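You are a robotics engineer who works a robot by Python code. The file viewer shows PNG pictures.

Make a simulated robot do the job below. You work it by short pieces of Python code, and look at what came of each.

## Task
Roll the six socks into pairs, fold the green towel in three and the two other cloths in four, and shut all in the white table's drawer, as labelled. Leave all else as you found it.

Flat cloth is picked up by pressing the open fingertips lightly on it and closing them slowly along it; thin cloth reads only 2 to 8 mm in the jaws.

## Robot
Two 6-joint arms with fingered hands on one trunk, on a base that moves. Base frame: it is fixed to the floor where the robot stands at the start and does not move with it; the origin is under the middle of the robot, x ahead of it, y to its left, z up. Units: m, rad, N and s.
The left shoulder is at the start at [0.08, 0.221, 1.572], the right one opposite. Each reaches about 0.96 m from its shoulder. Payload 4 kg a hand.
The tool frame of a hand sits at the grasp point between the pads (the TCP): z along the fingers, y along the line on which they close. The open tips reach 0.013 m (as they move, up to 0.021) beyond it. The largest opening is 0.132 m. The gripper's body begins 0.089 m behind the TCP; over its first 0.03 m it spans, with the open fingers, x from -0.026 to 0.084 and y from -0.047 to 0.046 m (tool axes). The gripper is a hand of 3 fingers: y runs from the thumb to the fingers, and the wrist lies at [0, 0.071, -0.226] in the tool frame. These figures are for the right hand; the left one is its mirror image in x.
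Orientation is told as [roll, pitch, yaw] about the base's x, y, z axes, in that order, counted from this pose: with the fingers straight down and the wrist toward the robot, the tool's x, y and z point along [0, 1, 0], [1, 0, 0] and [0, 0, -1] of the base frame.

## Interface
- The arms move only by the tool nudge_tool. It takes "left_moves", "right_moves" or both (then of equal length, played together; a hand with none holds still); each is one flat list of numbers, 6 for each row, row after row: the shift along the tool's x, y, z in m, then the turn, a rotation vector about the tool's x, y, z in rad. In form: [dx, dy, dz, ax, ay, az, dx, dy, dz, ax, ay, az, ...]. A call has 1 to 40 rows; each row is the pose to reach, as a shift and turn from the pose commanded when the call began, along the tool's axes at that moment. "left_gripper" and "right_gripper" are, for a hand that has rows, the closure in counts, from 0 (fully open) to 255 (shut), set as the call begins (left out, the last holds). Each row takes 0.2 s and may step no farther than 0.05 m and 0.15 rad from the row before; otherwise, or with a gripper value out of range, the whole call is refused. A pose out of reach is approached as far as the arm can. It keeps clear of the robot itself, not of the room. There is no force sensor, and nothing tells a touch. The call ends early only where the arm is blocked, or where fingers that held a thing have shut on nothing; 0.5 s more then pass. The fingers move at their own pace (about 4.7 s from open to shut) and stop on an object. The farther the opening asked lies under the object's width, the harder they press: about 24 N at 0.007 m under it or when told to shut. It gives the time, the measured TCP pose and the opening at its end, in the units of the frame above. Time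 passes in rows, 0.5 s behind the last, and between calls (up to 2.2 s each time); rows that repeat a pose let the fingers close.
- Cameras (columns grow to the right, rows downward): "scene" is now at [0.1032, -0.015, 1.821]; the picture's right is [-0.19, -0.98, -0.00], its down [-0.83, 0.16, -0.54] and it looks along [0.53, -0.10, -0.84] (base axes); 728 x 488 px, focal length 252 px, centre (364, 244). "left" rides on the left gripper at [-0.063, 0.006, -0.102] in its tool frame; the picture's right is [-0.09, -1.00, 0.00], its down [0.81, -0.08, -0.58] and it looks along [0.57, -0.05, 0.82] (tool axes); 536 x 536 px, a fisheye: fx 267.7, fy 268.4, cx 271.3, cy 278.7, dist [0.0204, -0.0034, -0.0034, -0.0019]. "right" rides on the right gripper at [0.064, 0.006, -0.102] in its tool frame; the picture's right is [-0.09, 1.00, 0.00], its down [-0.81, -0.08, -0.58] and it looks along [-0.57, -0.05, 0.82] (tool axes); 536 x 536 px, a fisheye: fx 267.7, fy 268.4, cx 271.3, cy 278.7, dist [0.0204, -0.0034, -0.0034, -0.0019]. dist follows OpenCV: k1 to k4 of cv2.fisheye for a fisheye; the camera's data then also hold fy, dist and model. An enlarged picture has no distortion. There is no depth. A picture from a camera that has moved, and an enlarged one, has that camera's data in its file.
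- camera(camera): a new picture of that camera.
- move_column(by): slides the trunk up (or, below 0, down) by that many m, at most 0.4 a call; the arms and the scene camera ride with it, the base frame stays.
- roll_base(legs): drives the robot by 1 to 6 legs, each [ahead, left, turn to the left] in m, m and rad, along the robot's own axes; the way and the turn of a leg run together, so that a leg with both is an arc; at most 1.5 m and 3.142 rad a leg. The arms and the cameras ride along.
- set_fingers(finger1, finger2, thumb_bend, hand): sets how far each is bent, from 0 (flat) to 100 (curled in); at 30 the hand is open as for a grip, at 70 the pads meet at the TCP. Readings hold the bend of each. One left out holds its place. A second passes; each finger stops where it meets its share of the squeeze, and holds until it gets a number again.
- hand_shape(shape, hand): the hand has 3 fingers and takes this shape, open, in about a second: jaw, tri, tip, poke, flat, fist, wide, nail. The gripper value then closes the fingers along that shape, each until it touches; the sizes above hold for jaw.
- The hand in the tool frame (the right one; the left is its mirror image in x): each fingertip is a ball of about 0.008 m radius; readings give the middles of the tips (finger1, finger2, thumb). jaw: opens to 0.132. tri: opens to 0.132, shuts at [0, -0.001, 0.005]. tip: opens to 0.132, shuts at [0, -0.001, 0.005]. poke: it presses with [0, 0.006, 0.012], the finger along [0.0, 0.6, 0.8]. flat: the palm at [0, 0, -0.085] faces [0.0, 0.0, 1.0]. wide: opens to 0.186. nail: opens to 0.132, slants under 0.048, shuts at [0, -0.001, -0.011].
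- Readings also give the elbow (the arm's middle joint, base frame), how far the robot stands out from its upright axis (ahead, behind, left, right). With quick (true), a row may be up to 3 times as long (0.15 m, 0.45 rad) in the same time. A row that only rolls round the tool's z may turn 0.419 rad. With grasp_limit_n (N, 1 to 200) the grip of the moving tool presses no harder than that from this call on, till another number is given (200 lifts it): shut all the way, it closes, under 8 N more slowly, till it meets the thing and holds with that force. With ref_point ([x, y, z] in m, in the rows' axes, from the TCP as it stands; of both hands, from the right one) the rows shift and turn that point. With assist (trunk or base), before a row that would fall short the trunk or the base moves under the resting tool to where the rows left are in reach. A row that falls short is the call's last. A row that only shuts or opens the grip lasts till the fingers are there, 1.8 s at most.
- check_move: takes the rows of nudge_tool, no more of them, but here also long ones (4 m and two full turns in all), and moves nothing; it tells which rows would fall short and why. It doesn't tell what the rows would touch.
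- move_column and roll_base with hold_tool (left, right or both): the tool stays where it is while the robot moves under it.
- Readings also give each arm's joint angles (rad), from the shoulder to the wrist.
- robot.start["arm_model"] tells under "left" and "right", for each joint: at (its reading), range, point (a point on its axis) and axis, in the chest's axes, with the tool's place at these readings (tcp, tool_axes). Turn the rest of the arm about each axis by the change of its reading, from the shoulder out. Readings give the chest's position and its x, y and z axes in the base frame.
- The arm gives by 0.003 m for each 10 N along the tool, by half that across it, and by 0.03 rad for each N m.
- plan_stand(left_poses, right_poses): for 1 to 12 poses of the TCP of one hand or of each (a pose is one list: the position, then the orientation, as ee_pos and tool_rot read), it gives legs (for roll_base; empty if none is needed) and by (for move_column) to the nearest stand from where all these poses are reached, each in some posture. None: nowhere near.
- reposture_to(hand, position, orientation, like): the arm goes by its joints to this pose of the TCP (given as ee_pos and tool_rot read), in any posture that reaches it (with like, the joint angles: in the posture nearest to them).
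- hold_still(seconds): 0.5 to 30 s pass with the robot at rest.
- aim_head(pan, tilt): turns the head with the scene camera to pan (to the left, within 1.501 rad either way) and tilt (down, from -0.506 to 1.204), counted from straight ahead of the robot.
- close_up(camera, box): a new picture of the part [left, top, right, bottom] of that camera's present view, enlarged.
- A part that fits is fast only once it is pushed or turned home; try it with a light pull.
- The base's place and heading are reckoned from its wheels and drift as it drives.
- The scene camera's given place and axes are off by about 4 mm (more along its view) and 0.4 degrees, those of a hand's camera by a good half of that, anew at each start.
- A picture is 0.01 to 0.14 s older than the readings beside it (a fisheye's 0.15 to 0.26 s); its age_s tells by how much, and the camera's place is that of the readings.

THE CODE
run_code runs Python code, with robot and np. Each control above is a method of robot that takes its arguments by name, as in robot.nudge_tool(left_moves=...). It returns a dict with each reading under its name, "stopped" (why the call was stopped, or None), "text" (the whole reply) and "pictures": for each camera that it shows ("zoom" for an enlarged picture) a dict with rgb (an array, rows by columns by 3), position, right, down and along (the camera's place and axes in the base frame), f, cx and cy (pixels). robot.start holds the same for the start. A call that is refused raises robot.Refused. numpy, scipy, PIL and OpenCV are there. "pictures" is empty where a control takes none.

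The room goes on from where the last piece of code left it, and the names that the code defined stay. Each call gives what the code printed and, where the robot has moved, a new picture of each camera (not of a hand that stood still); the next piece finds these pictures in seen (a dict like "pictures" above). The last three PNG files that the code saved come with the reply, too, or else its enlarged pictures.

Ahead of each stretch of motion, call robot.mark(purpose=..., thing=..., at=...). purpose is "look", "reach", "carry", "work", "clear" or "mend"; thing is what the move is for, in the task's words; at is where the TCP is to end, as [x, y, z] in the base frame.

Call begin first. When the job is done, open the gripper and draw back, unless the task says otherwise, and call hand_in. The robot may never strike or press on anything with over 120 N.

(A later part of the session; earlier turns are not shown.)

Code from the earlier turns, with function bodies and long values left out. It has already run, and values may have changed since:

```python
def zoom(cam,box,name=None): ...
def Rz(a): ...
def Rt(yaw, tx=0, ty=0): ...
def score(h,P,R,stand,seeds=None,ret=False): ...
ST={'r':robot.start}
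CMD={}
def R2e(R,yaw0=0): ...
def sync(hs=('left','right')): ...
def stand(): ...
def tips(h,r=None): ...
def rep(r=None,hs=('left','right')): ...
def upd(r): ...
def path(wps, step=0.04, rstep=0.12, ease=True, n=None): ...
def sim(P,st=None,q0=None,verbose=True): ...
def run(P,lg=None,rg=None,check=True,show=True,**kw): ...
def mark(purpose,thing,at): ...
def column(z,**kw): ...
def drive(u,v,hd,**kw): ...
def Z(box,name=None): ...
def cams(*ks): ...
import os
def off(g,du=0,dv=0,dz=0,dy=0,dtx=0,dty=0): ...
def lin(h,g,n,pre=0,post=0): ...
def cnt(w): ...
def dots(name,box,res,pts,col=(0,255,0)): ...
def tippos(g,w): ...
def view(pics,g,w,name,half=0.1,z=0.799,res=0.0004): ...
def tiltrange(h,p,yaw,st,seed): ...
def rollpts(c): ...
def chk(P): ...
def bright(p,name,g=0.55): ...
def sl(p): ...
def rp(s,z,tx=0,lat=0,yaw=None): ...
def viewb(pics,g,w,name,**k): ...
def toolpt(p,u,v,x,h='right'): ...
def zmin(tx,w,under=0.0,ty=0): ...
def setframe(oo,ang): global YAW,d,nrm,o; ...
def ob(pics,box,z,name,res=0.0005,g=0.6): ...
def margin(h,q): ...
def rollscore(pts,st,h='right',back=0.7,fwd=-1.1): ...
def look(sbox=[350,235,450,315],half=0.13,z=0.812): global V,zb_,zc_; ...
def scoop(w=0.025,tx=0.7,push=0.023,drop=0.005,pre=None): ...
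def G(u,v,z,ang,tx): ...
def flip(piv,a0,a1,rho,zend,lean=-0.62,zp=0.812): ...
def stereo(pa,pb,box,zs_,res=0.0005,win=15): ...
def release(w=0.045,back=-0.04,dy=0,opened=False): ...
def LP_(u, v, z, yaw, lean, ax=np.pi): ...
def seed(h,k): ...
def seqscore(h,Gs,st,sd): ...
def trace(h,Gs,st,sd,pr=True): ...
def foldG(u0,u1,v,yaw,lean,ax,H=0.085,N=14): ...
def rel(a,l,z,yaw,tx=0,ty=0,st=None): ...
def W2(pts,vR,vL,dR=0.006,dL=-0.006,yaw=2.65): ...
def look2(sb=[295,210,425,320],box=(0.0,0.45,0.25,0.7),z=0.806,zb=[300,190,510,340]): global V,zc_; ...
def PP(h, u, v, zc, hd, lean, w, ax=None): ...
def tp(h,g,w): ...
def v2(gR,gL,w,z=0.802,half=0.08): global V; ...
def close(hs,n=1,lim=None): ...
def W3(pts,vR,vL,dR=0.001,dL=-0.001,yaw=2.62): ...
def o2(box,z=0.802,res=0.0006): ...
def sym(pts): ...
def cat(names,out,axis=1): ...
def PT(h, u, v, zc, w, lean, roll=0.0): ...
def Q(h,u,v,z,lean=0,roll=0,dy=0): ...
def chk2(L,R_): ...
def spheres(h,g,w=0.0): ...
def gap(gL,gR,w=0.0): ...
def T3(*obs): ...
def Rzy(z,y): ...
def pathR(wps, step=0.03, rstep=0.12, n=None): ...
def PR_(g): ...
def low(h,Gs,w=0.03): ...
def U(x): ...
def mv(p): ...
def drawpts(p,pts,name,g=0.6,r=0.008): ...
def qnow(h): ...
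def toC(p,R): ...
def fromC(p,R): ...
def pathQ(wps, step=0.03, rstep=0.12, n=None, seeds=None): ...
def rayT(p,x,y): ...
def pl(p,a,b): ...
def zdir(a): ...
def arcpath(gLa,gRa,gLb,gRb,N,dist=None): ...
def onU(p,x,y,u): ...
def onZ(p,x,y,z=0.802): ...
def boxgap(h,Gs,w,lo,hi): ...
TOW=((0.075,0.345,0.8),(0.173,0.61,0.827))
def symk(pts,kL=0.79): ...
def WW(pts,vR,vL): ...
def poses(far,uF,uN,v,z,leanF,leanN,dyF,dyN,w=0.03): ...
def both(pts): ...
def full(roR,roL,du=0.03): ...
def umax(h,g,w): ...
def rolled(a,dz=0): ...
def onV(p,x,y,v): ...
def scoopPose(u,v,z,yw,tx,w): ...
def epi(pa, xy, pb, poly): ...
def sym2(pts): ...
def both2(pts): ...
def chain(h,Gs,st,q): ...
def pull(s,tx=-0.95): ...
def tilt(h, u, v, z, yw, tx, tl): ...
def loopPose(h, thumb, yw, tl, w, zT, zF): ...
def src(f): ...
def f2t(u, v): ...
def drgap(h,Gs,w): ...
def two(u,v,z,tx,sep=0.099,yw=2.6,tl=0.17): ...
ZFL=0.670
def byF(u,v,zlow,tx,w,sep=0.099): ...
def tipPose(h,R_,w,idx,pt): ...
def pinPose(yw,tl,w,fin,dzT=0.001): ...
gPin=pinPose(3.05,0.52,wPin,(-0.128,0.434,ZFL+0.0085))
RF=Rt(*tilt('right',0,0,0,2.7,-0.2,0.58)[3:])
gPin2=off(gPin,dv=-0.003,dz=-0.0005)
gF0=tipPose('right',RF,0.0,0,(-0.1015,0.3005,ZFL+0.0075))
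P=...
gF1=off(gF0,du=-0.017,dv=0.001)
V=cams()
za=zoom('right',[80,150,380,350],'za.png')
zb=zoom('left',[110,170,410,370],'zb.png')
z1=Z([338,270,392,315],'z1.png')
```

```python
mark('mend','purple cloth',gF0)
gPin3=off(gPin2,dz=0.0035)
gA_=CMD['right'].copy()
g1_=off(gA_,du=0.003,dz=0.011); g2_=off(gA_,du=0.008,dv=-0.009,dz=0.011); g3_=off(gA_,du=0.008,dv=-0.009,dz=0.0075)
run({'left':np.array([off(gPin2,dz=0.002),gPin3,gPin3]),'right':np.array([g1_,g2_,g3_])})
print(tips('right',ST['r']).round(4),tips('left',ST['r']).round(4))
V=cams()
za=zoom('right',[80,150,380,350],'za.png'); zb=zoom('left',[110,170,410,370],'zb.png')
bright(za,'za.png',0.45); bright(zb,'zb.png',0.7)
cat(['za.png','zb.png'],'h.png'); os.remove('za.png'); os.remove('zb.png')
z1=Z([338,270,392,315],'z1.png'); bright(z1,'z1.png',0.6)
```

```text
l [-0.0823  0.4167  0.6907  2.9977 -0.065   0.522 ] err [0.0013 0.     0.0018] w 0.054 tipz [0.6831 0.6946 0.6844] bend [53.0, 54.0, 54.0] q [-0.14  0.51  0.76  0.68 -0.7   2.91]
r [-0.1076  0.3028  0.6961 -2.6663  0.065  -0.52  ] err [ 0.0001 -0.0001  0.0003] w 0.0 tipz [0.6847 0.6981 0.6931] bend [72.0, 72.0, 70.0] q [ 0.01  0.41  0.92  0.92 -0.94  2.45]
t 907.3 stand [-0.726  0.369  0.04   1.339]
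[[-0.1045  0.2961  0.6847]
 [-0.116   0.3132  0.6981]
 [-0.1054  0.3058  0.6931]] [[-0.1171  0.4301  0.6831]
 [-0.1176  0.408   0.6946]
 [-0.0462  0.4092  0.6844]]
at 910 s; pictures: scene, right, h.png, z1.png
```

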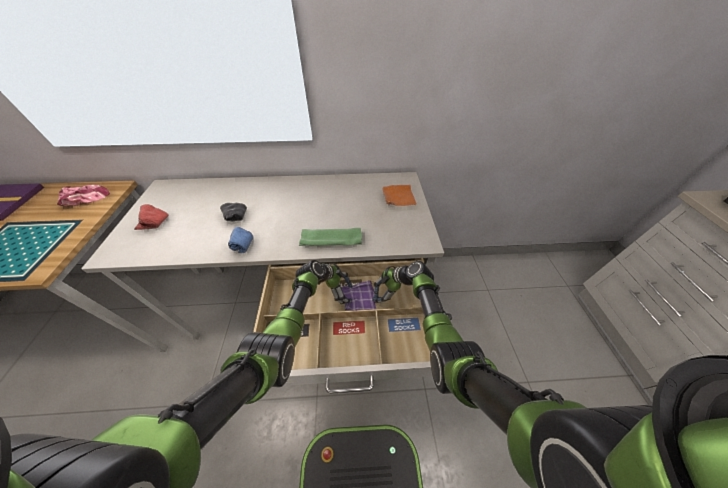

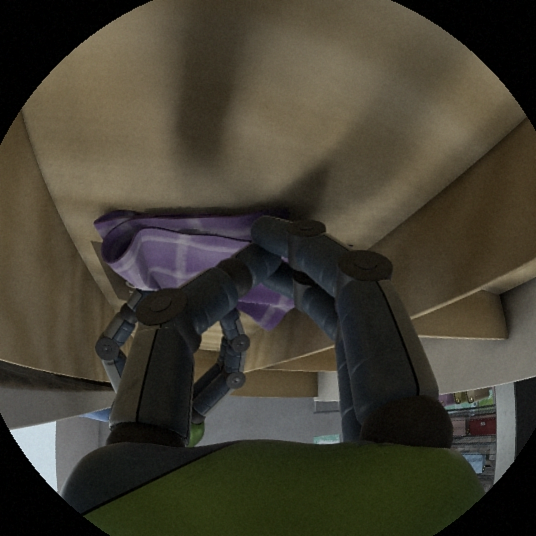

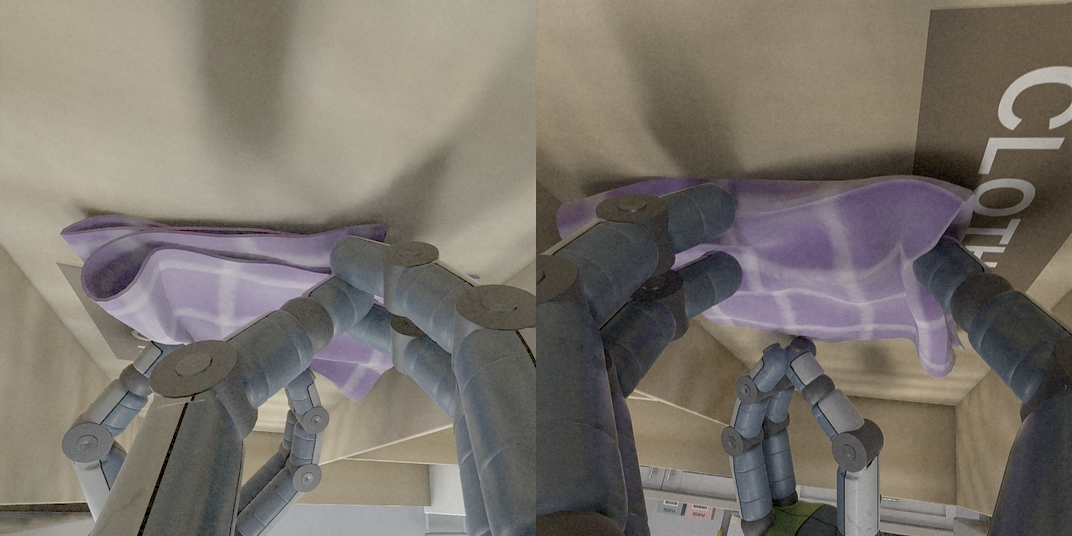

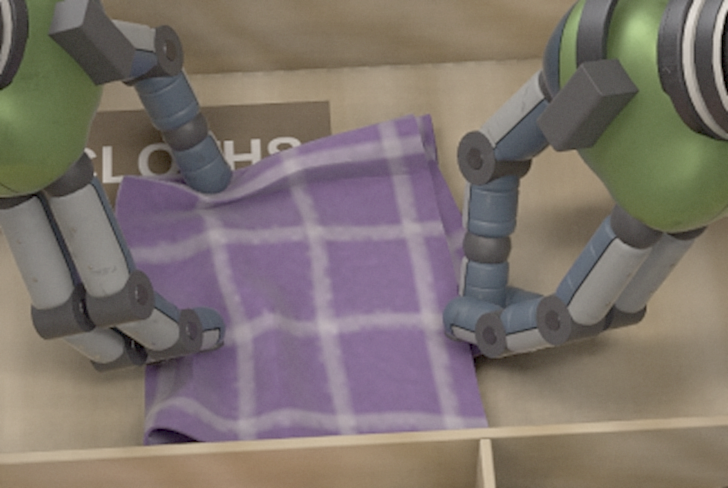

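```python
def looks():
    global V,za,zb,z1
    V=cams()
    za=zoom('right',[80,150,380,350],'za.png'); zb=zoom('left',[110,170,410,370],'zb.png')
    bright(za,'za.png',0.45); bright(zb,'zb.png',0.7)
    cat(['za.png','zb.png'],'h.png'); os.remove('za.png'); os.remove('zb.png')
    z1=Z([338,270,392,315],'z1.png'); bright(z1,'z1.png',0.6)
mark('work','purple cloth',off(CMD['right'],du=-0.033))
gA_=off(CMD['right'],dz=-0.0015)
run({'right':np.array([gA_]+[off(gA_,du=-0.005*i,dv=0.0006*i) for i in range(1,5)])})
print(tips('right',ST['r']).round(4))
looks()
print('inner',onZ(za,381,215,0.676))
```

```text
r [-0.1277  0.3056  0.6947 -2.6643  0.065  -0.52  ] err [-0.0001  0.0003  0.0004] w 0.0 tipz [0.6847 0.6967 0.6912] bend [72.0, 72.0, 70.0] q [ 0.    0.34  1.02  0.9  -0.95  2.48]
t 912.0 stand [-0.726  0.369  0.04   1.339]
[[-0.1239  0.2981  0.6847]
 [-0.1362  0.316   0.6967]
 [-0.1271  0.3079  0.6912]]
inner [-0.1246  0.2842  0.676 ]
at 915 s; pictures: scene, right, h.png, z1.png
```

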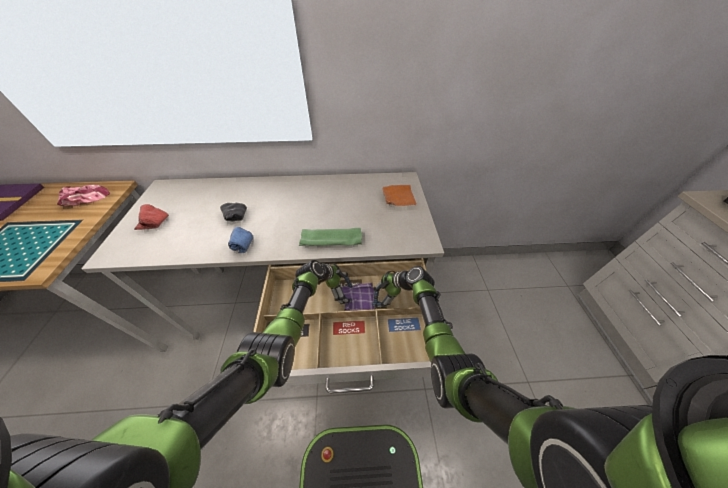

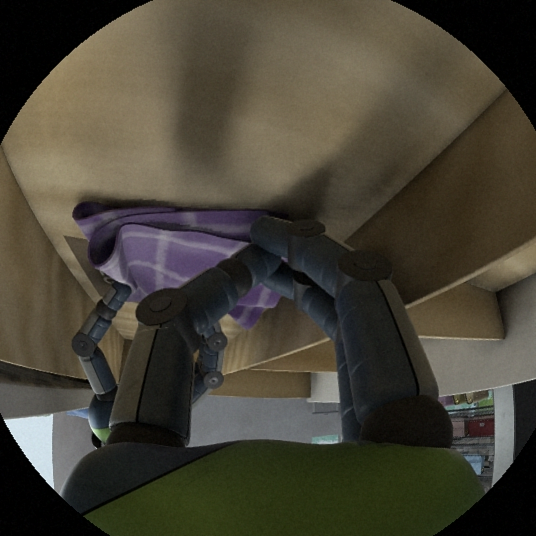

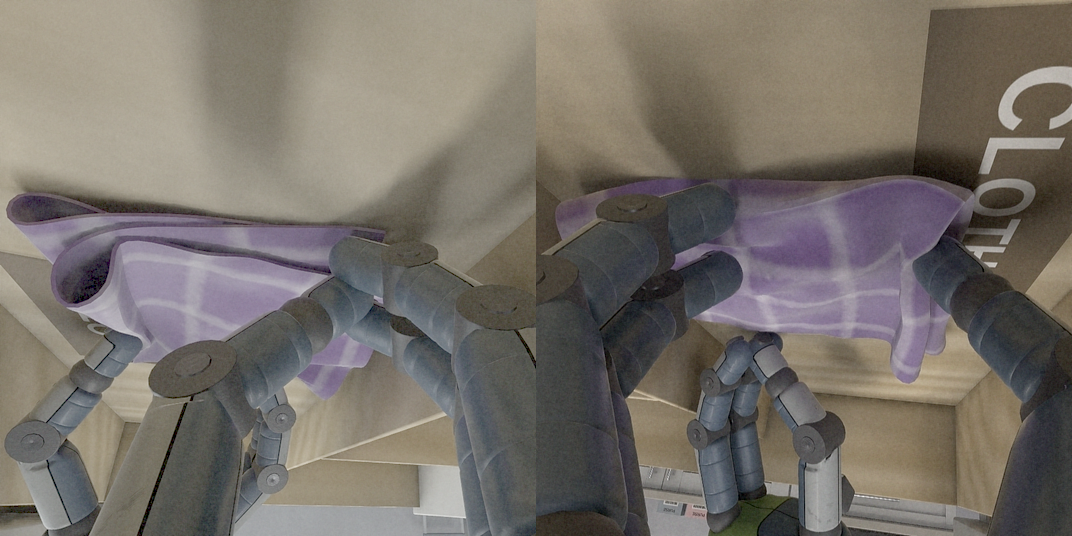

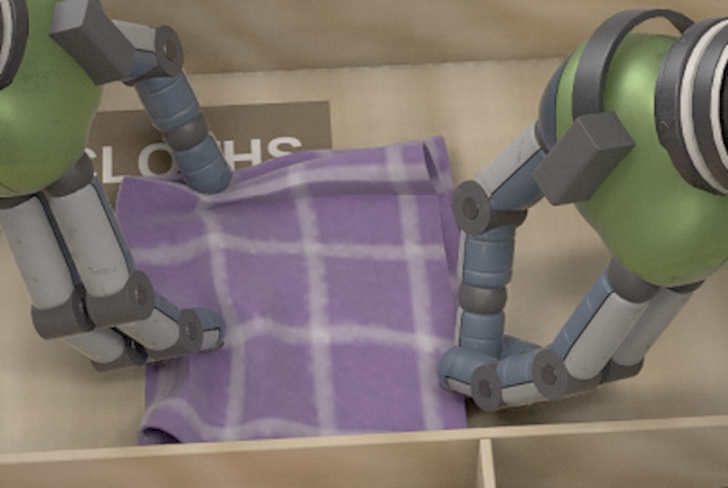

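```python
tl_=np.array(ST['r']['right_fingertips'])[0]
def tipAt(h,R_,loc,pt): return np.r_[np.array(pt)-R_@loc,R2e(R_,CMD[h][3])]
p0_=CMD['right'][:3]+Rt(*CMD['right'][3:])@tl_; print(p0_)
Gs=[]
for s in np.linspace(0,1,6)[1:]:
    R_=Rt(*tilt('right',0,0,0,2.7,-0.2-0.1*s,0.58)[3:]); Gs.append(tipAt('right',R_,tl_,p0_+np.array([-0.017*s,0.009*s*s,-0.0003])))
Gs=np.array(Gs); print(drgap('right',Gs,-0.008)); ok,_=sim({'right':Gs})
if ok:
    run({'right':Gs}); print(tips('right',ST['r']).round(4)); looks()
```

```text
[-0.1238  0.2978  0.6842]
{'back': 0.081, 'top': 0.081, 'div': -0.002, 'floor': 0.009, 'sideR': 0.069, 'sideL': 0.402, 'front': 0.187, 'd1': 0.002, 'd2': 0.186}
 sim right rows 5 margin,row,joint (np.float64(0.45), 4, 5) max dq 0.02 lowest elbow/wrist 0.888  [] end [-0.03  0.36  1.    0.82 -1.01  2.55]
r [-0.1426  0.3136  0.6945 -2.6123 -0.026  -0.522 ] err [ 0.0016 -0.001   0.0006] w 0.0 tipz [0.6845 0.6967 0.6908] bend [73.0, 72.0, 70.0] q [-0.03  0.36  1.01  0.82 -1.02  2.56]
t 918.3 stand [-0.726  0.369  0.04   1.339]
[[-0.1392  0.3058  0.6845]
 [-0.1503  0.3246  0.6967]
 [-0.1424  0.3157  0.6908]]
at 918 s; pictures: scene, right, h.png, z1.png
```

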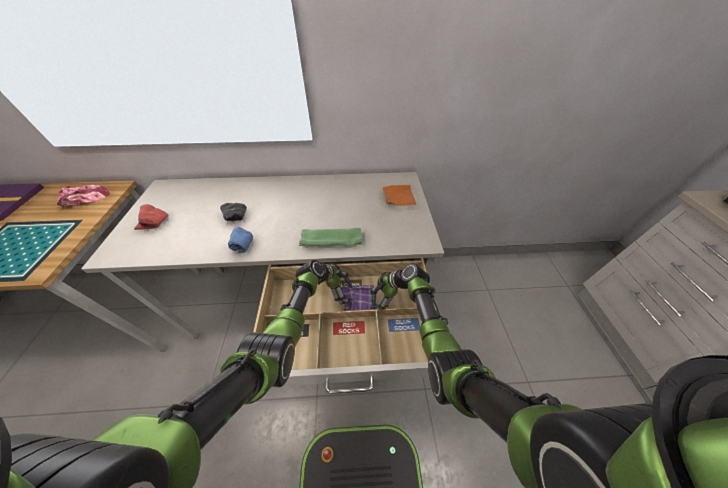

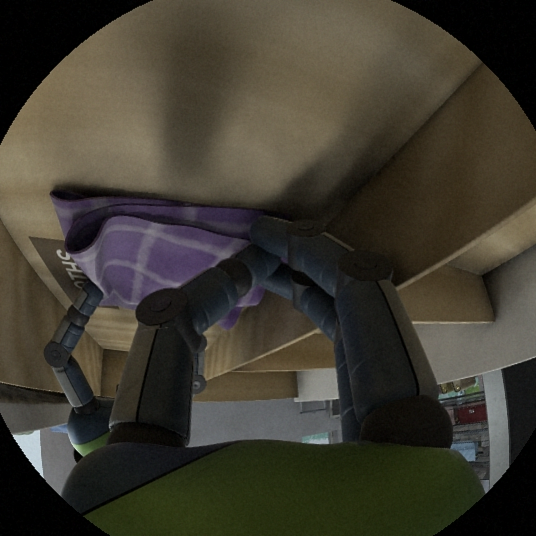

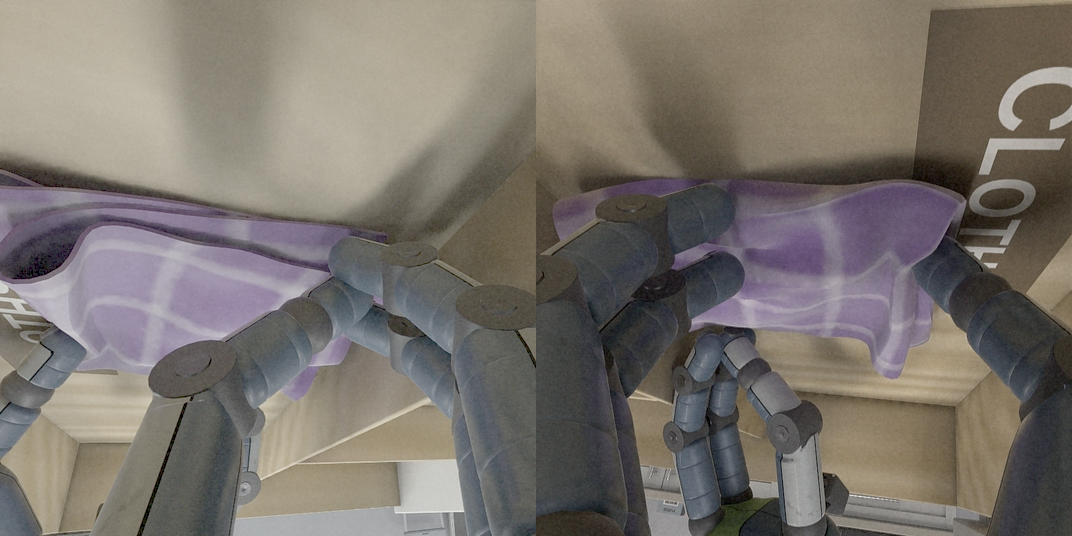

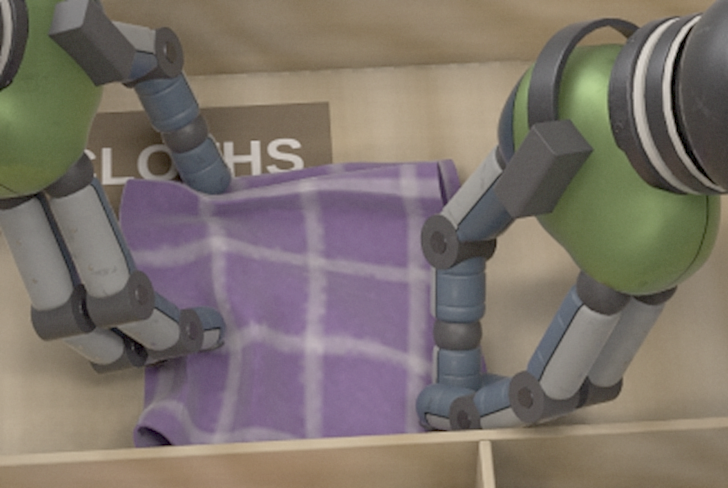

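```python
gl,gr=CMD['left'].copy(),CMD['right'].copy()
P=path({'left':[off(gl,du=0.002,dz=0.02),off(gl,du=0.0,dv=0.02,dz=0.075,dy=-0.15)],'right':[off(gr,du=0.002,dv=-0.003,dz=0.02),off(gr,du=0.02,dv=-0.02,dz=0.075)]},step=0.02)
print(drgap('left',P['left'],0.075),drgap('right',P['right'],0))
mark('clear','purple cloth',P['right'][-1])
run(P)
V=cams(); z1=Z([338,275,386,320],'z1.png'); bright(z1,'z1.png',0.6)
o2((-0.19,0.0,0.27,0.47),z=0.677,res=0.0004)
```

```text
{'back': 0.01, 'top': 0.016, 'div': 0.032, 'floor': 0.017, 'sideR': 0.295, 'sideL': 0.178, 'front': 0.226, 'd1': 0.098, 'd2': 0.067} {'back': 0.085, 'top': 0.079, 'div': -0.001, 'floor': 0.019, 'sideR': 0.083, 'sideL': 0.404, 'front': 0.196, 'd1': 0.002, 'd2': 0.188}
l [-0.0837  0.4361  0.7639  2.8497 -0.061   0.518 ] err [-0.0002 -0.0005 -0.    ] w 0.0752 tipz [0.7568 0.7677 0.7578] bend [48.0, 47.0, 47.0] q [-0.1   0.47  1.04  0.64 -1.    2.9 ]
r [-0.1243  0.2949  0.7688 -2.6153 -0.024  -0.522 ] err [-0.      0.0003 -0.0001] w 0.0 tipz [0.758  0.7701 0.7658] bend [72.0, 72.0, 70.0] q [ 0.01  0.36  1.22  0.75 -1.2   2.7 ]
t 920.0 stand [-0.726  0.369  0.04   1.339]
at 920 s; pictures: scene, right, left, z1.png, h.png
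```

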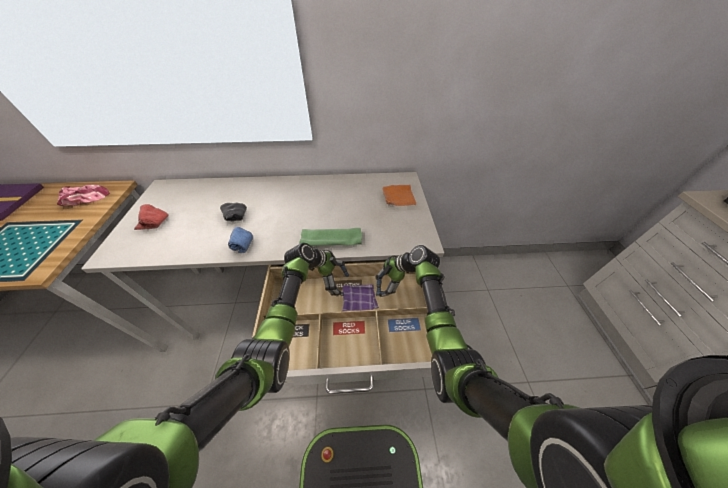

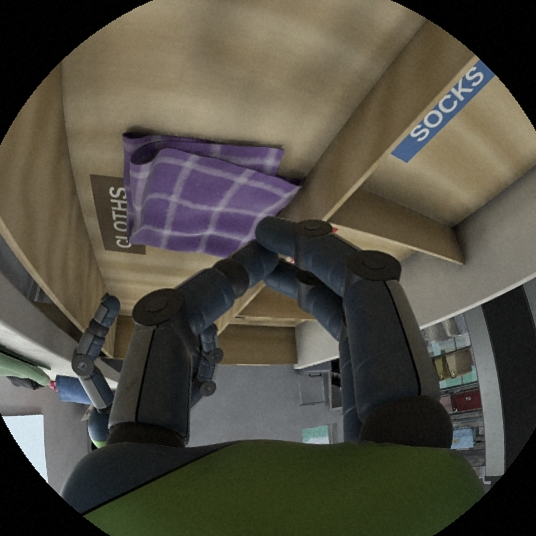

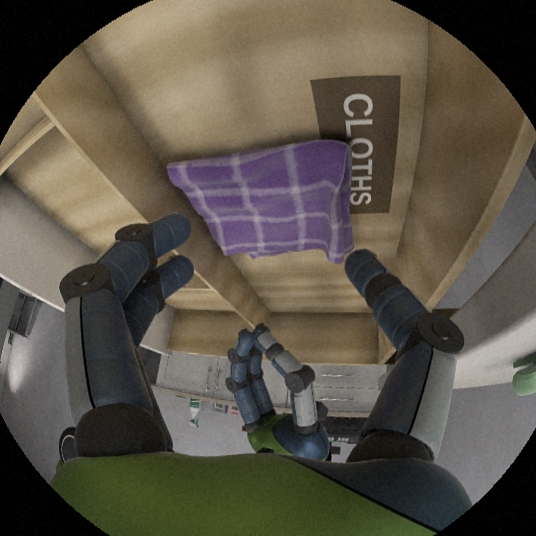

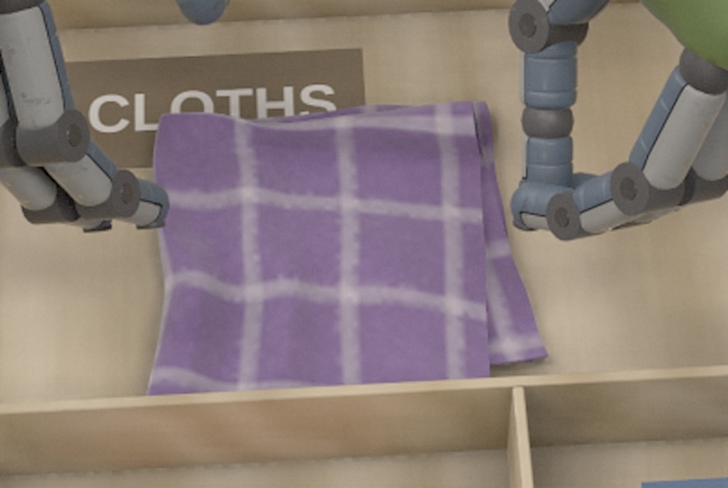

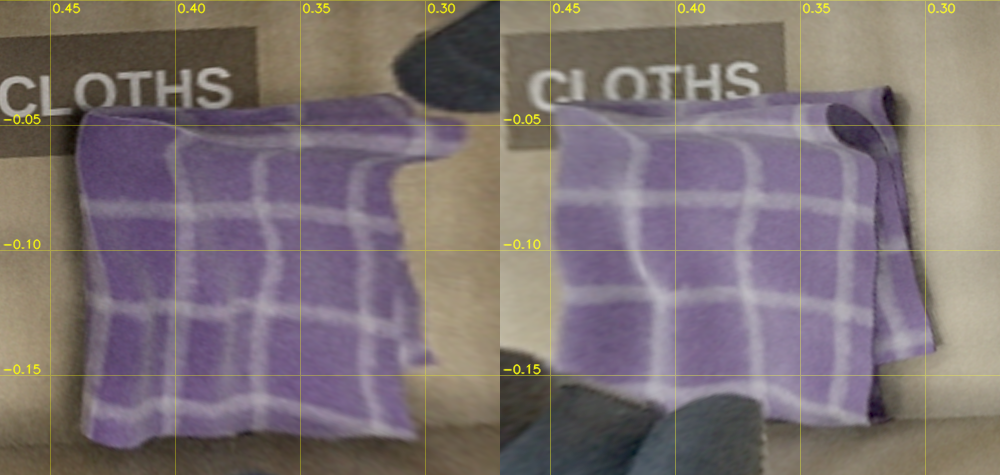

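```python
z1=Z([292,212,372,262],'z1.png'); bright(z1,'z1.png',0.8)
ob(z1,(0.0,0.22,0.32,0.66),0.81,'o.png',0.0004,0.8)
z2=Z([340,222,372,252],'z2.png'); bright(z2,'z2.png',0.8)
```

```text
at 920 s; pictures: z1.png, o.png, z2.png
```

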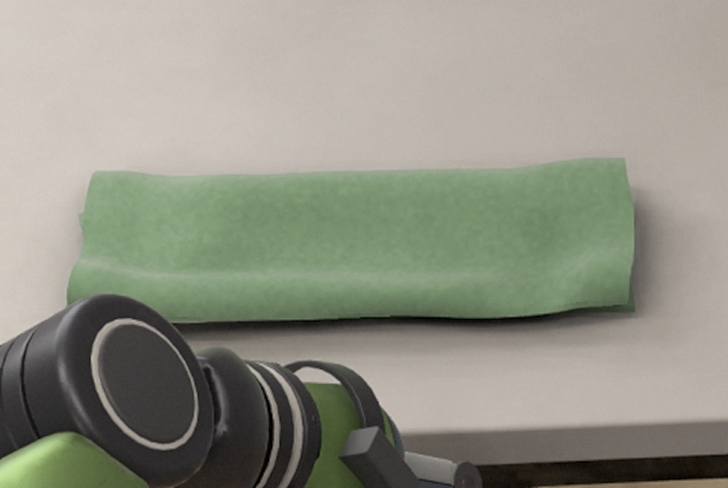

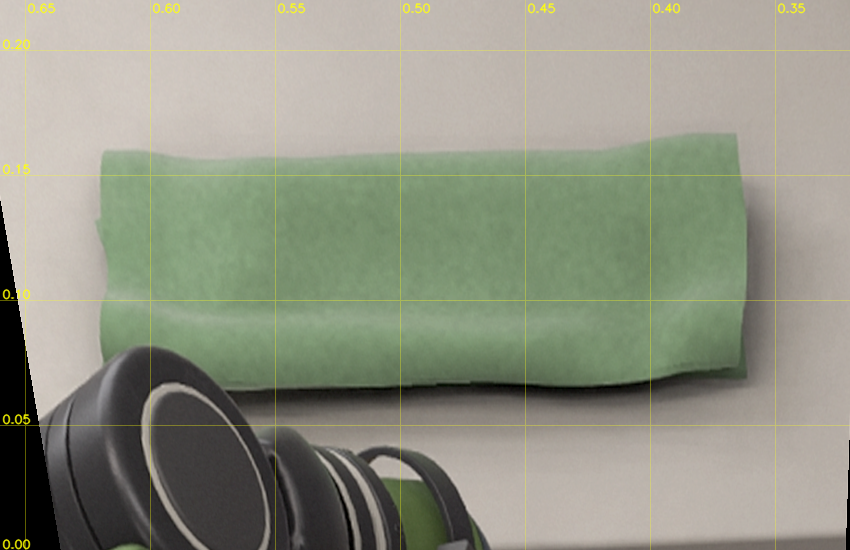

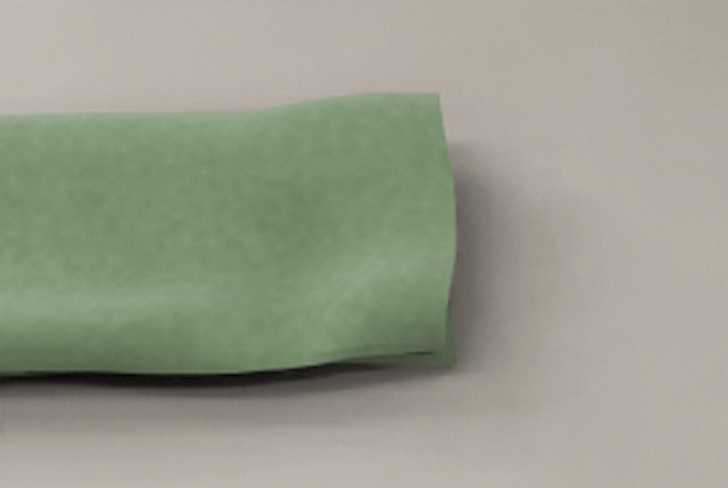

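```python
ZFL=0.673
def nearPose(h,f1,yw,tl,w,zF=0.8098,zT=0.8135):
    best=None
    for tx in np.arange(-0.2,0.3,0.004):
        g=tilt(h,0,0,0,yw,tx,tl); T=tp(h,g,w); T[2]=g[:3]+Rt(*g[3:])@np.array([0,-(w/2+0.008),0.004])
        e=abs((T[2,2]-T[0,2])-(zT-zF))
        if best is None or e<best[0]: best=(e,g,T,tx)
    _,g,T,tx=best; g=g.copy(); g[:3]=np.r_[f1,zF]-T[0]; return g,tx
wT=0.048
for st_ in(stand(),np.array([-0.726,0.369,0.04,1.27]),np.array([-0.68,0.50,0.04,1.30])):
  print(st_.round(3))
  for yw,tl in((2.6,0.1),(2.75,0.1),(2.9,0.15)):
    gl,txl=nearPose('left',(0.048,0.59),yw,tl,wT); gr,txr=nearPose('right',(0.052,0.39),yw,tl,wT)
    lay=[two(-0.035,0.592,0.76,0.2,0.15,yw,tl),two(-0.10,0.592,0.70,0.2,0.15,yw,tl)]
    o_=[]
    for h,g in(('left',gl),('right',gr)):
        for gg in(g,lay[0][h],lay[1][h]):
            s_,q_=score(h,gg[:3],Rt(*gg[3:]),st_,[qnow(h)],True); o_.append(round(float(s_),2))
    print('  ',yw,tl,round(txl,2),gl.round(3),o_)
```

```text
[-0.726  0.369  0.04   1.339]
   2.6 0.1 -0.02 [0.069 0.564 0.817 2.6   0.028 0.086] [-0.1, 0.77, 0.71, -0.18, 0.06, -0.08]
   2.75 0.1 -0.01 [0.073 0.567 0.817 2.751 0.026 0.092] [-0.08, 0.71, 0.67, -0.15, -0.53, -0.79]
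   2.9 0.15 -0.02 [0.076 0.572 0.817 2.9   0.016 0.146] [-0.07, 0.52, 0.65, -0.32, -1.0, -1.0]
[-0.726  0.369  0.04   1.27 ]
   2.6 0.1 -0.02 [0.069 0.564 0.817 2.6   0.028 0.086] [0.25, 0.73, 0.68, -0.04, -0.05, -0.18]
   2.75 0.1 -0.01 [0.073 0.567 0.817 2.751 0.026 0.092] [0.3, 0.55, 0.64, -0.03, -0.49, -0.67]
   2.9 0.15 -0.02 [0.076 0.572 0.817 2.9   0.016 0.146] [0.23, 0.37, 0.47, -0.31, -0.89, -1.0]
[-0.68  0.5   0.04  1.3 ]
   2.6 0.1 -0.02 [0.069 0.564 0.817 2.6   0.028 0.086] [0.31, 0.51, 0.49, 0.33, 0.21, 0.2]
   2.75 0.1 -0.01 [0.073 0.567 0.817 2.751 0.026 0.092] [0.12, 0.3, 0.38, 0.15, -0.08, -0.16]
   2.9 0.15 -0.02 [0.076 0.572 0.817 2.9   0.016 0.146] [-0.08, 0.08, 0.15, -0.02, -0.45, -0.59]
at 920 s; pictures: none, as the robot has not moved
```

```python
z1=Z([372,175,426,215],'z1.png'); bright(z1,'z1.png',0.8)
ob(z1,(0.27,0.53,0.03,0.31),0.806,'o.png',0.0004,0.8)
for cz_ in(1.17,1.22,1.27,1.32):
  for ah in(0.74,0.78,0.81,0.84):
    st_=np.array([-0.43,0.17,0.037,cz_]); o_=[]
    for h,v_ in(('left',0.22),('right',0.125)):
        g=tilt(h,-0.43+ah,v_,0.817,2.6,-0.03,0.15)
        s_,q_=score(h,g[:3],Rt(*g[3:]),st_,[qnow(h)],True); o_.append((round(float(s_),2),None if q_ is None else q_.round(2).tolist()))
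    print(cz_,ah,o_[0],o_[1][0])
print(ST['r']['text'][-700:])
```

```text
1.17 0.74 (0.16, [-0.21, 0.8, 1.17, 0.35, -1.3, 2.84]) 0.14
1.17 0.78 (0.22, [-0.2, 0.94, 0.9, 0.38, -1.19, 2.79]) 0.19
1.17 0.81 (0.29, [-0.19, 1.1, 0.6, 0.41, -1.05, 2.71]) 0.25
1.17 0.84 (-0.08, None) -0.01
1.22 0.74 (0.2, [-0.21, 0.76, 1.09, 0.37, -1.2, 2.8]) 0.18
1.22 0.78 (0.27, [-0.2, 0.92, 0.8, 0.4, -1.07, 2.73]) 0.24
1.22 0.81 (0.07, [-0.19, 1.14, 0.37, 0.46, -0.88, 2.62]) 0.31
1.22 0.84 (-0.15, None) -0.07
1.27 0.74 (0.25, [-0.21, 0.74, 0.98, 0.39, -1.08, 2.75]) 0.23
1.27 0.78 (0.33, [-0.2, 0.93, 0.63, 0.44, -0.93, 2.66]) 0.3
1.27 0.81 (-0.08, None) 0.11
1.27 0.84 (-0.23, None) -0.13
1.32 0.74 (0.32, [-0.21, 0.75, 0.83, 0.43, -0.94, 2.68]) 0.3
1.32 0.78 (-0.01, None) 0.29
1.32 0.81 (-0.18, None) -0.08
1.32 0.84 (-0.32, None) -0.24
4, -2.871]
right_grip_width: 0.0
right_shape: jaw
right_bend: [72.0, 72.0, 70.0]
right_fingertips: [[0.0125, 0.0024, 0.0053], [-0.0116, 0.0042, 0.0053], [-0.0002, -0.0037, 0.0035]]
right_joint angles: [0.01, 0.36, 0.0, 1.223, 0.749, -1.204, 2.698]
right_elbow: [0.185, -0.449, 1.002]
left joints allow a turn about the tool's z of: [1.047, 0.0]
right joints allow a turn about the tool's z of: [0.175, -1.396]
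trunk travel left (down, up): [-0.592, 0.248]
robot x, y, heading: [-0.0088, -0.178, -0.216]
stands out: [0.73, 0.29, 0.3, 0.29]
chest position: [-0.0041, -0.1787, 1.3392]
chest axes: [[0.976, -0.2177, -0.0031], [0.2177, 0.976, 0.0001], [0.003, -0.0008, 1.0]]
head pan, tilt: [-0.049, 0.85]
at 920 s; pictures: z1.png, o.png
```

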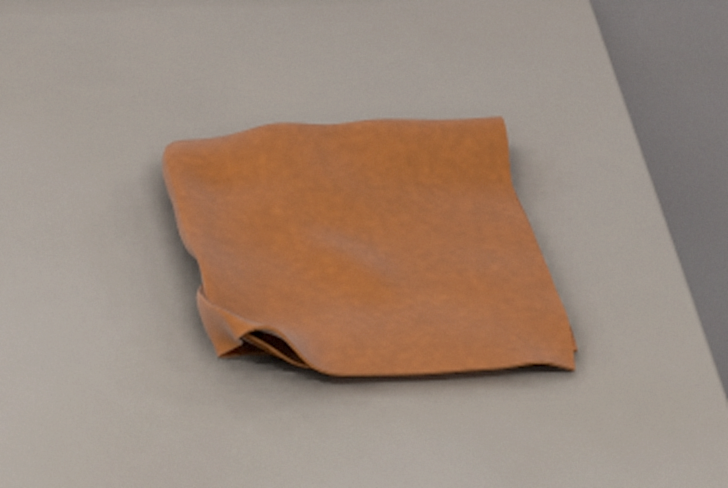

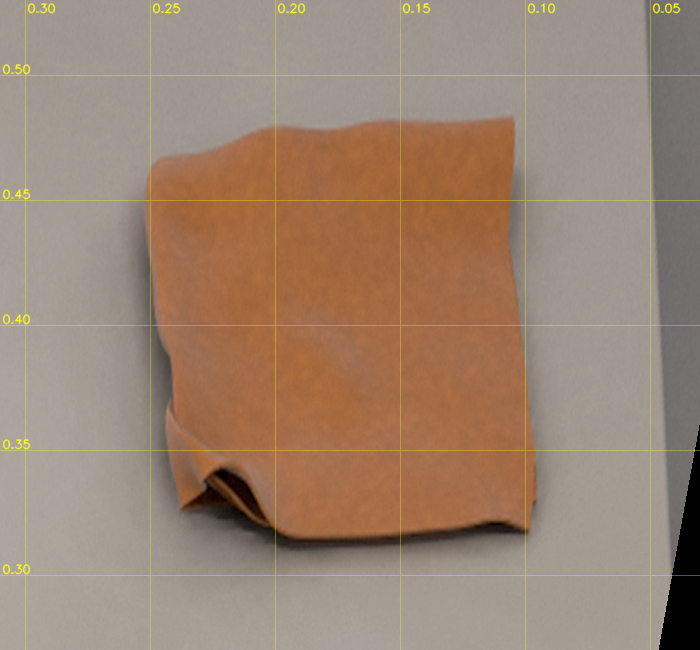

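```python
wP=0.036
stO=np.array([-0.43,0.165,0.037,1.27])
def relPose(g,sa,sb):
    # pose g given for stand sa, expressed for stand sb (same place on the robot)
    dR=Rz(sb[2]-sa[2]); p=dR@(g[:3]-np.array([sa[0],sa[1],sa[3]]))+np.array([sb[0],sb[1],sb[3]])
    return np.r_[p,g[3]+sb[2]-sa[2],g[4],g[5]]
def pressPose(h,f1,yw,tx,tl,w): return tipPose(h,Rt(*tilt(h,0,0,0,yw,tx,tl)[3:]),w,0,f1)
CMDs={h:CMD[h].copy() for h in CMD}
pL=pressPose('left',(0.350,0.228,0.8145),2.6,0.1,0.17,wP); pR=pressPose('right',(0.350,0.112,0.8145),2.6,0.1,0.17,wP)
print(pL.round(3),pR.round(3),gap(pL,pR,wP),tp('left',pL,wP).round(3))
for h,g in(('left',pL),('right',pR)): print(score(h,g[:3],Rt(*g[3:]),stO,[qnow(h)]))
pL=pressPose('left',(0.340,0.228,0.8145),2.6,0.1,0.17,wP); pR=pressPose('right',(0.340,0.112,0.8145),2.6,0.1,0.17,wP)
for h,g in(('left',pL),('right',pR)): print(score(h,g[:3],Rt(*g[3:]),stO,[qnow(h)]))
s0=stand()
pre={'left':relPose(off(pL,dz=0.055,du=-0.01),stO,s0),'right':relPose(off(pR,dz=0.055,du=-0.01),stO,s0)}
mid={h:np.r_[-0.075,0.5*(CMD[h][1]+pre[h][1]),0.865,0.5*(CMD[h][3:]+pre[h][3:])] for h in CMD}
P=path({h:[mid[h],pre[h]] for h in CMD},step=0.035)
ok,_=sim(P); print(pre, drgap('left',P['left'],0.075)['top'],drgap('right',P['right'],0.036)['top'],min(gap(a,b,0.06)[0] for a,b in zip(P['left'],P['right'])),boxgap('left',P['left'],0.07,*TOW))
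```

```text
[0.366 0.206 0.826 2.621 0.186 0.148] [ 0.366  0.134  0.826 -2.621  0.186 -0.148] (0.015, (12, 12)) [[0.35  0.228 0.814]
 [0.338 0.208 0.818]
 [0.388 0.192 0.826]]
0.38384670843391655
0.33406416208075873
0.3520097636771986
0.3102442879194416
 sim left rows 9 margin,row,joint (np.float64(0.05), 2, 5) max dq 0.13 lowest elbow/wrist 0.989  [] end [-0.19  0.78  1.07  0.45 -1.06  2.77]
 sim right rows 9 margin,row,joint (np.float64(0.17), 4, 5) max dq 0.09 lowest elbow/wrist 0.990  [] end [-0.13  0.73  1.16  0.43 -1.1   2.79]
{'left': array([0.0496, 0.412 , 0.9501, 2.6239, 0.1862, 0.1481]), 'right': array([ 0.0498,  0.3395,  0.9501, -2.6184,  0.1862, -0.1481])} 0.026 0.074 0.011 0.0792
at 920 s; pictures: none, as the robot has not moved
```

```python
pre['left'][1]+=0.008; pre['right'][1]-=0.008
mid={h:np.r_[-0.075,0.5*(CMD[h][1]+pre[h][1]),0.865,0.5*(CMD[h][3:]+pre[h][3:])] for h in CMD}; mid['left'][3]-=0.05
P=path({h:[mid[h],pre[h]] for h in CMD},step=0.035)
mark('reach','orange cloth',pL)
run(P,lg=cnt(wP),rg=cnt(wP))
r=drive(stO[0],stO[1],stO[2]); print(r['stopped'],stand())
r=column(stO[3]); upd(robot.hold_still(seconds=0.5)); sync(); rep()
V=cams(); o2((0.27,0.53,0.04,0.30),z=0.806,res=0.0005)
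```

```text
l [0.0495 0.4198 0.9502 2.6237 0.187  0.15  ] err [-0.0001 -0.0002  0.0001] w 0.0352 tipz [0.9388 0.9416 0.952 ] bend [59.0, 59.0, 59.0] q [-0.18  0.77  1.1   0.46 -1.09  2.76]
r [ 0.0498  0.3312  0.9514 -2.6203  0.187  -0.15  ] err [-0.     -0.0003  0.0013] w 0.0359 tipz [0.9407 0.9435 0.9526] bend [59.0, 59.0, 59.0] q [-0.12  0.72  1.19  0.44 -1.12  2.79]
t 922.6 stand [-0.726  0.369  0.04   1.339]
None [-0.4347  0.162   0.0397  1.3392]
l [0.34   0.2161 0.8812 2.6297 0.187  0.15  ] err [0. 0. 0.] w 0.0352 tipz [0.8698 0.8726 0.883 ] bend [59.0, 59.0, 59.0] q [-0.18  0.77  1.1   0.46 -1.08  2.76]
r [ 0.3399  0.1279  0.8814 -2.6153  0.187  -0.152 ] err [0. 0. 0.] w 0.0359 tipz [0.8706 0.8736 0.8827] bend [59.0, 59.0, 59.0] q [-0.12  0.72  1.19  0.44 -1.12  2.79]
t 927.8 stand [-0.435  0.162  0.04   1.27 ]
at 928 s; pictures: scene, right, left, h.png
```

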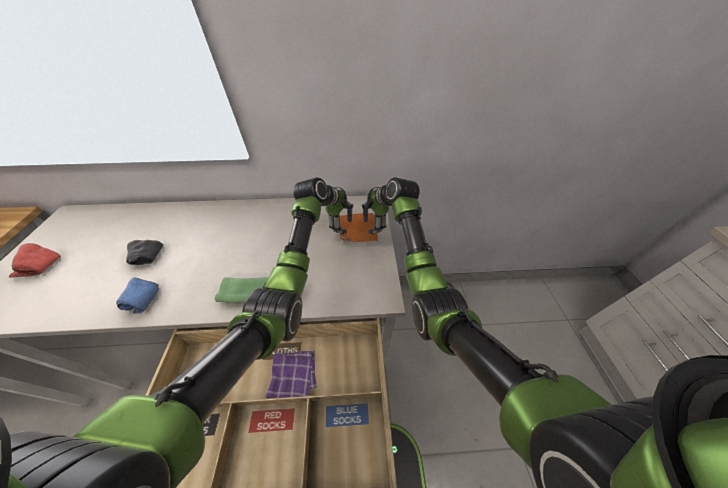

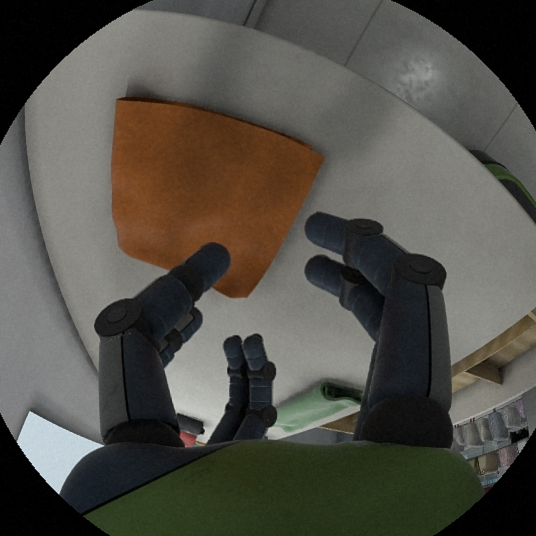

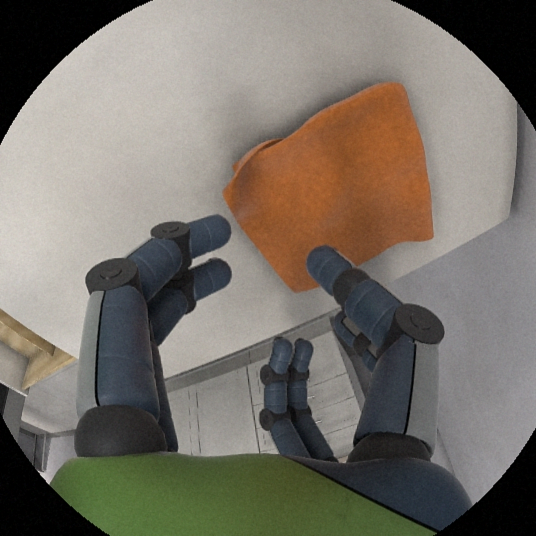

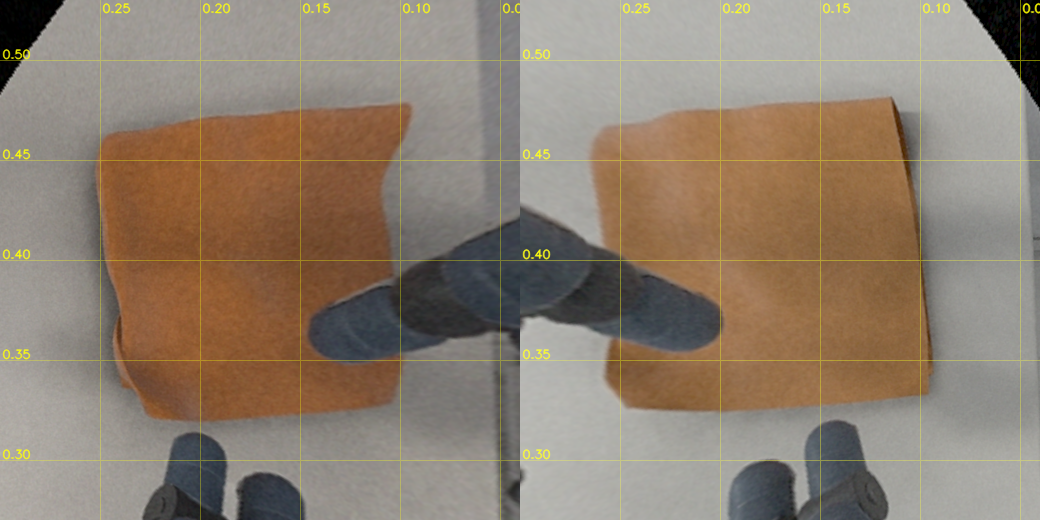

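```python
pL=pressPose('left',(0.354,0.231,0.8145),2.6,0.1,0.16,wP); pR=pressPose('right',(0.358,0.117,0.8145),2.6,0.1,0.16,wP)
print(gap(pL,pR,wP))
Pa=path({'left':[off(pL,dz=0.02,du=-0.002),pL],'right':[off(pR,dz=0.02,du=-0.002),pR]},step=0.016)
ok,_=sim(Pa); print(chk(Pa))
if ok:
    mark('reach','orange cloth',pL); run(Pa)
    mark('carry','orange cloth',off(pL,du=-0.15))
    run(path({'left':[off(pL,du=-0.15,dv=-0.003)],'right':[off(pR,du=-0.15,dv=-0.003)]},step=0.018))
    V=cams(); z1=Z([330,215,395,275],'z1.png'); o2((0.12,0.38,0.04,0.30),z=0.806,res=0.0005)
```

```text
(0.012, (12, 12))
 sim left rows 6 margin,row,joint (np.float64(0.26), 0, 5) max dq 0.09 lowest elbow/wrist 1.036  [] end [-0.19  0.9   0.68  0.54 -0.84  2.6 ]
 sim right rows 6 margin,row,joint (np.float64(0.23), 0, 5) max dq 0.09 lowest elbow/wrist 1.022  [] end [-0.13  0.84  0.8   0.49 -0.87  2.66]
True
l [0.3687 0.209  0.8256 2.6187 0.182  0.143 ] err [-0.0009 -0.0001 -0.0001] w 0.0352 tipz [0.8144 0.818  0.8272] bend [59.0, 59.0, 59.0] q [-0.18  0.88  0.73  0.53 -0.86  2.61]
r [ 0.3739  0.1391  0.8256 -2.6223  0.185  -0.14  ] err [ 0.0004  0.0002 -0.0001] w 0.0359 tipz [0.815  0.8177 0.8268] bend [59.0, 59.0, 59.0] q [-0.13  0.83  0.83  0.49 -0.88  2.68]
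t 930.1 stand [-0.435  0.162  0.04   1.27 ]
l [0.2183 0.2058 0.8264 2.6187 0.182  0.143 ] err [-0.0013 -0.0004  0.0007] w 0.0352 tipz [0.8152 0.8188 0.828 ] bend [59.0, 59.0, 59.0] q [-0.23  0.4   1.57  0.4  -1.16  2.85]
r [ 0.2231  0.1357  0.8257 -2.6203  0.185  -0.14  ] err [-0.0005 -0.0002  0.    ] w 0.0359 tipz [0.8151 0.8178 0.8269] bend [59.0, 59.0, 59.0] q [-0.18  0.36  1.61  0.37 -1.16  2.88]
t 933.0 stand [-0.435  0.162  0.04   1.27 ]
at 933 s; pictures: scene, right, left, z1.png, h.png
```

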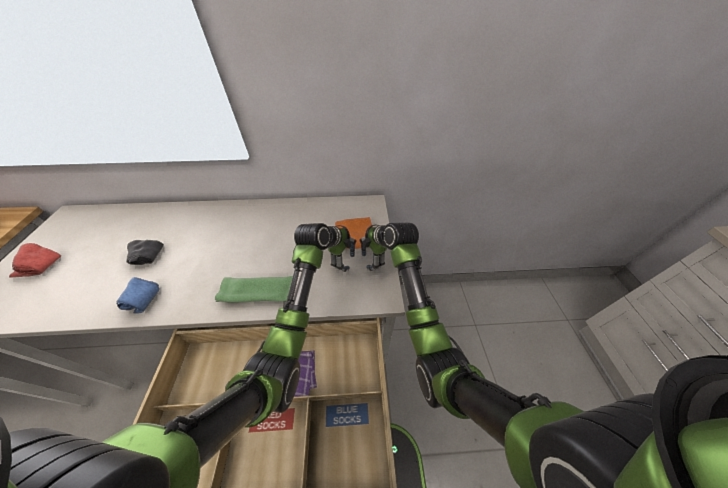

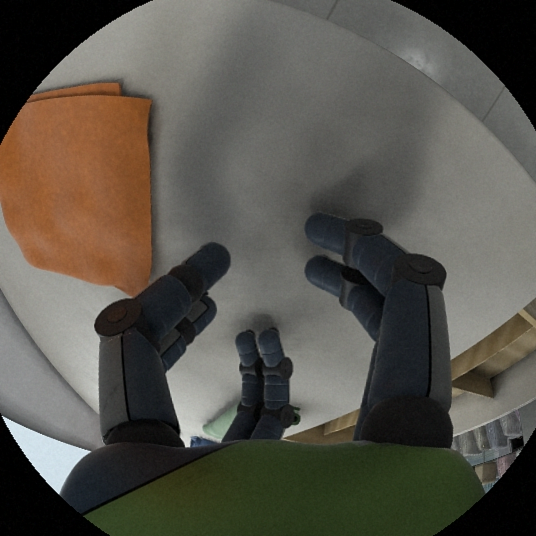

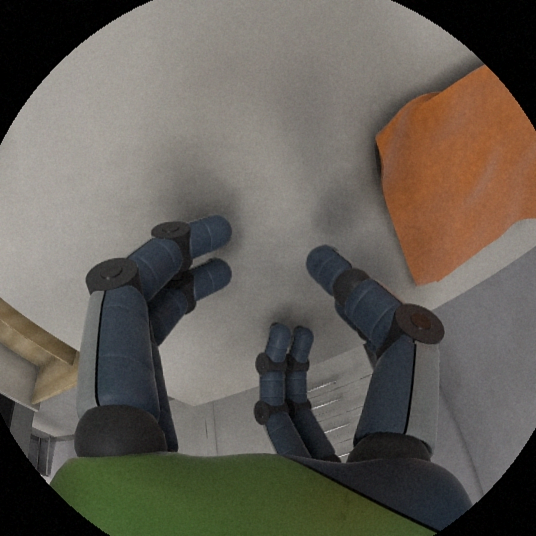

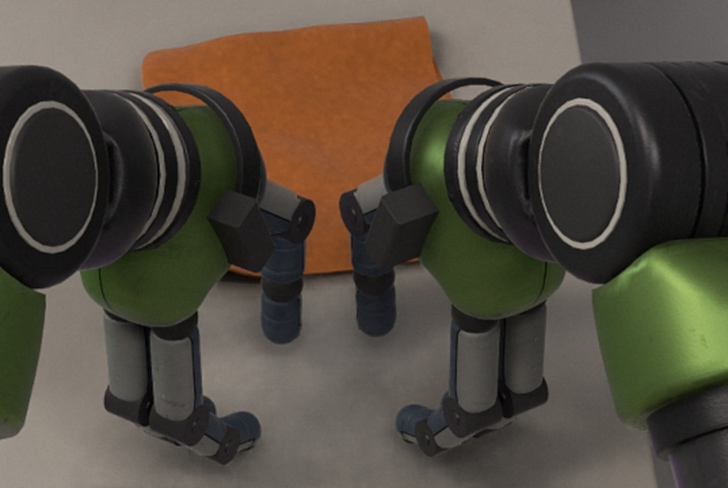

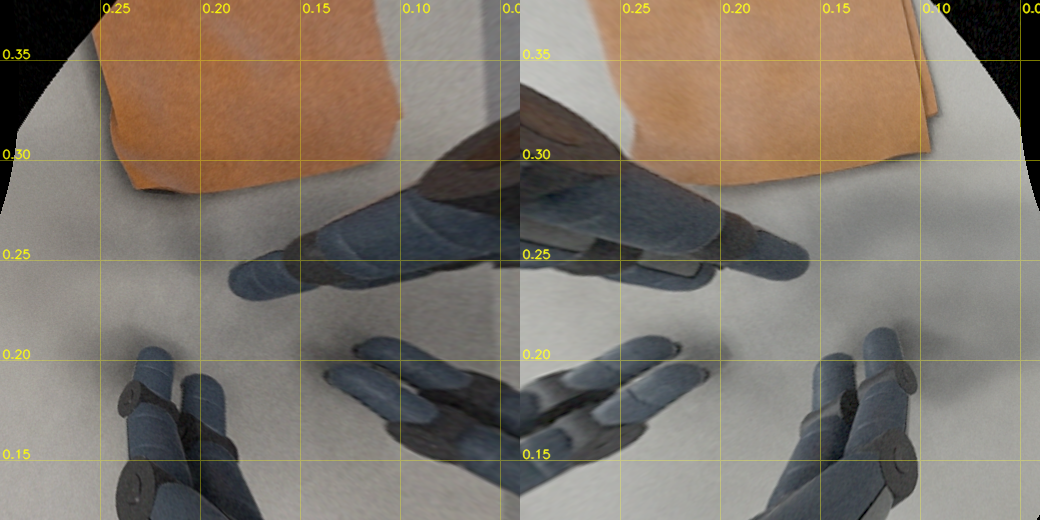

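```python
pL=pressPose('left',(0.322,0.228,0.811),2.6,0.1,0.16,wP); pR=pressPose('right',(0.340,0.115,0.811),2.6,0.1,0.16,wP)
print(gap(pL,pR,wP))
Pa=path({'left':[off(CMD['left'],du=0.04,dz=0.025),off(pL,dz=0.022,du=-0.012),pL],'right':[off(CMD['right'],du=0.045,dz=0.025),off(pR,dz=0.022,du=-0.012),pR]},step=0.02)
mark('mend','orange cloth',pL); run(Pa)
print(tips('left',ST['r']).round(4),tips('right',ST['r']).round(4))
```

```text
(0.016, (12, 12))
l [0.3364 0.2062 0.8235 2.6187 0.182  0.143 ] err [-0.0011  0.      0.0013] w 0.0352 tipz [0.8119 0.8159 0.8251] bend [59.0, 59.0, 59.0] q [-0.2   0.74  0.97  0.48 -0.95  2.69]
r [ 0.3553  0.137   0.8234 -2.6223  0.185  -0.14  ] err [-0.0002  0.0001  0.0012] w 0.0361 tipz [0.8117 0.8155 0.8246] bend [59.0, 59.0, 59.0] q [-0.14  0.75  0.96  0.46 -0.93  2.71]
t 935.4 stand [-0.435  0.162  0.04   1.27 ]
[[0.3212 0.2269 0.8119]
 [0.3078 0.2081 0.8159]
 [0.36   0.1925 0.8251]] [[0.34   0.1158 0.8117]
 [0.3284 0.135  0.8155]
 [0.3782 0.1513 0.8246]]
at 935 s; pictures: scene, right, left
```

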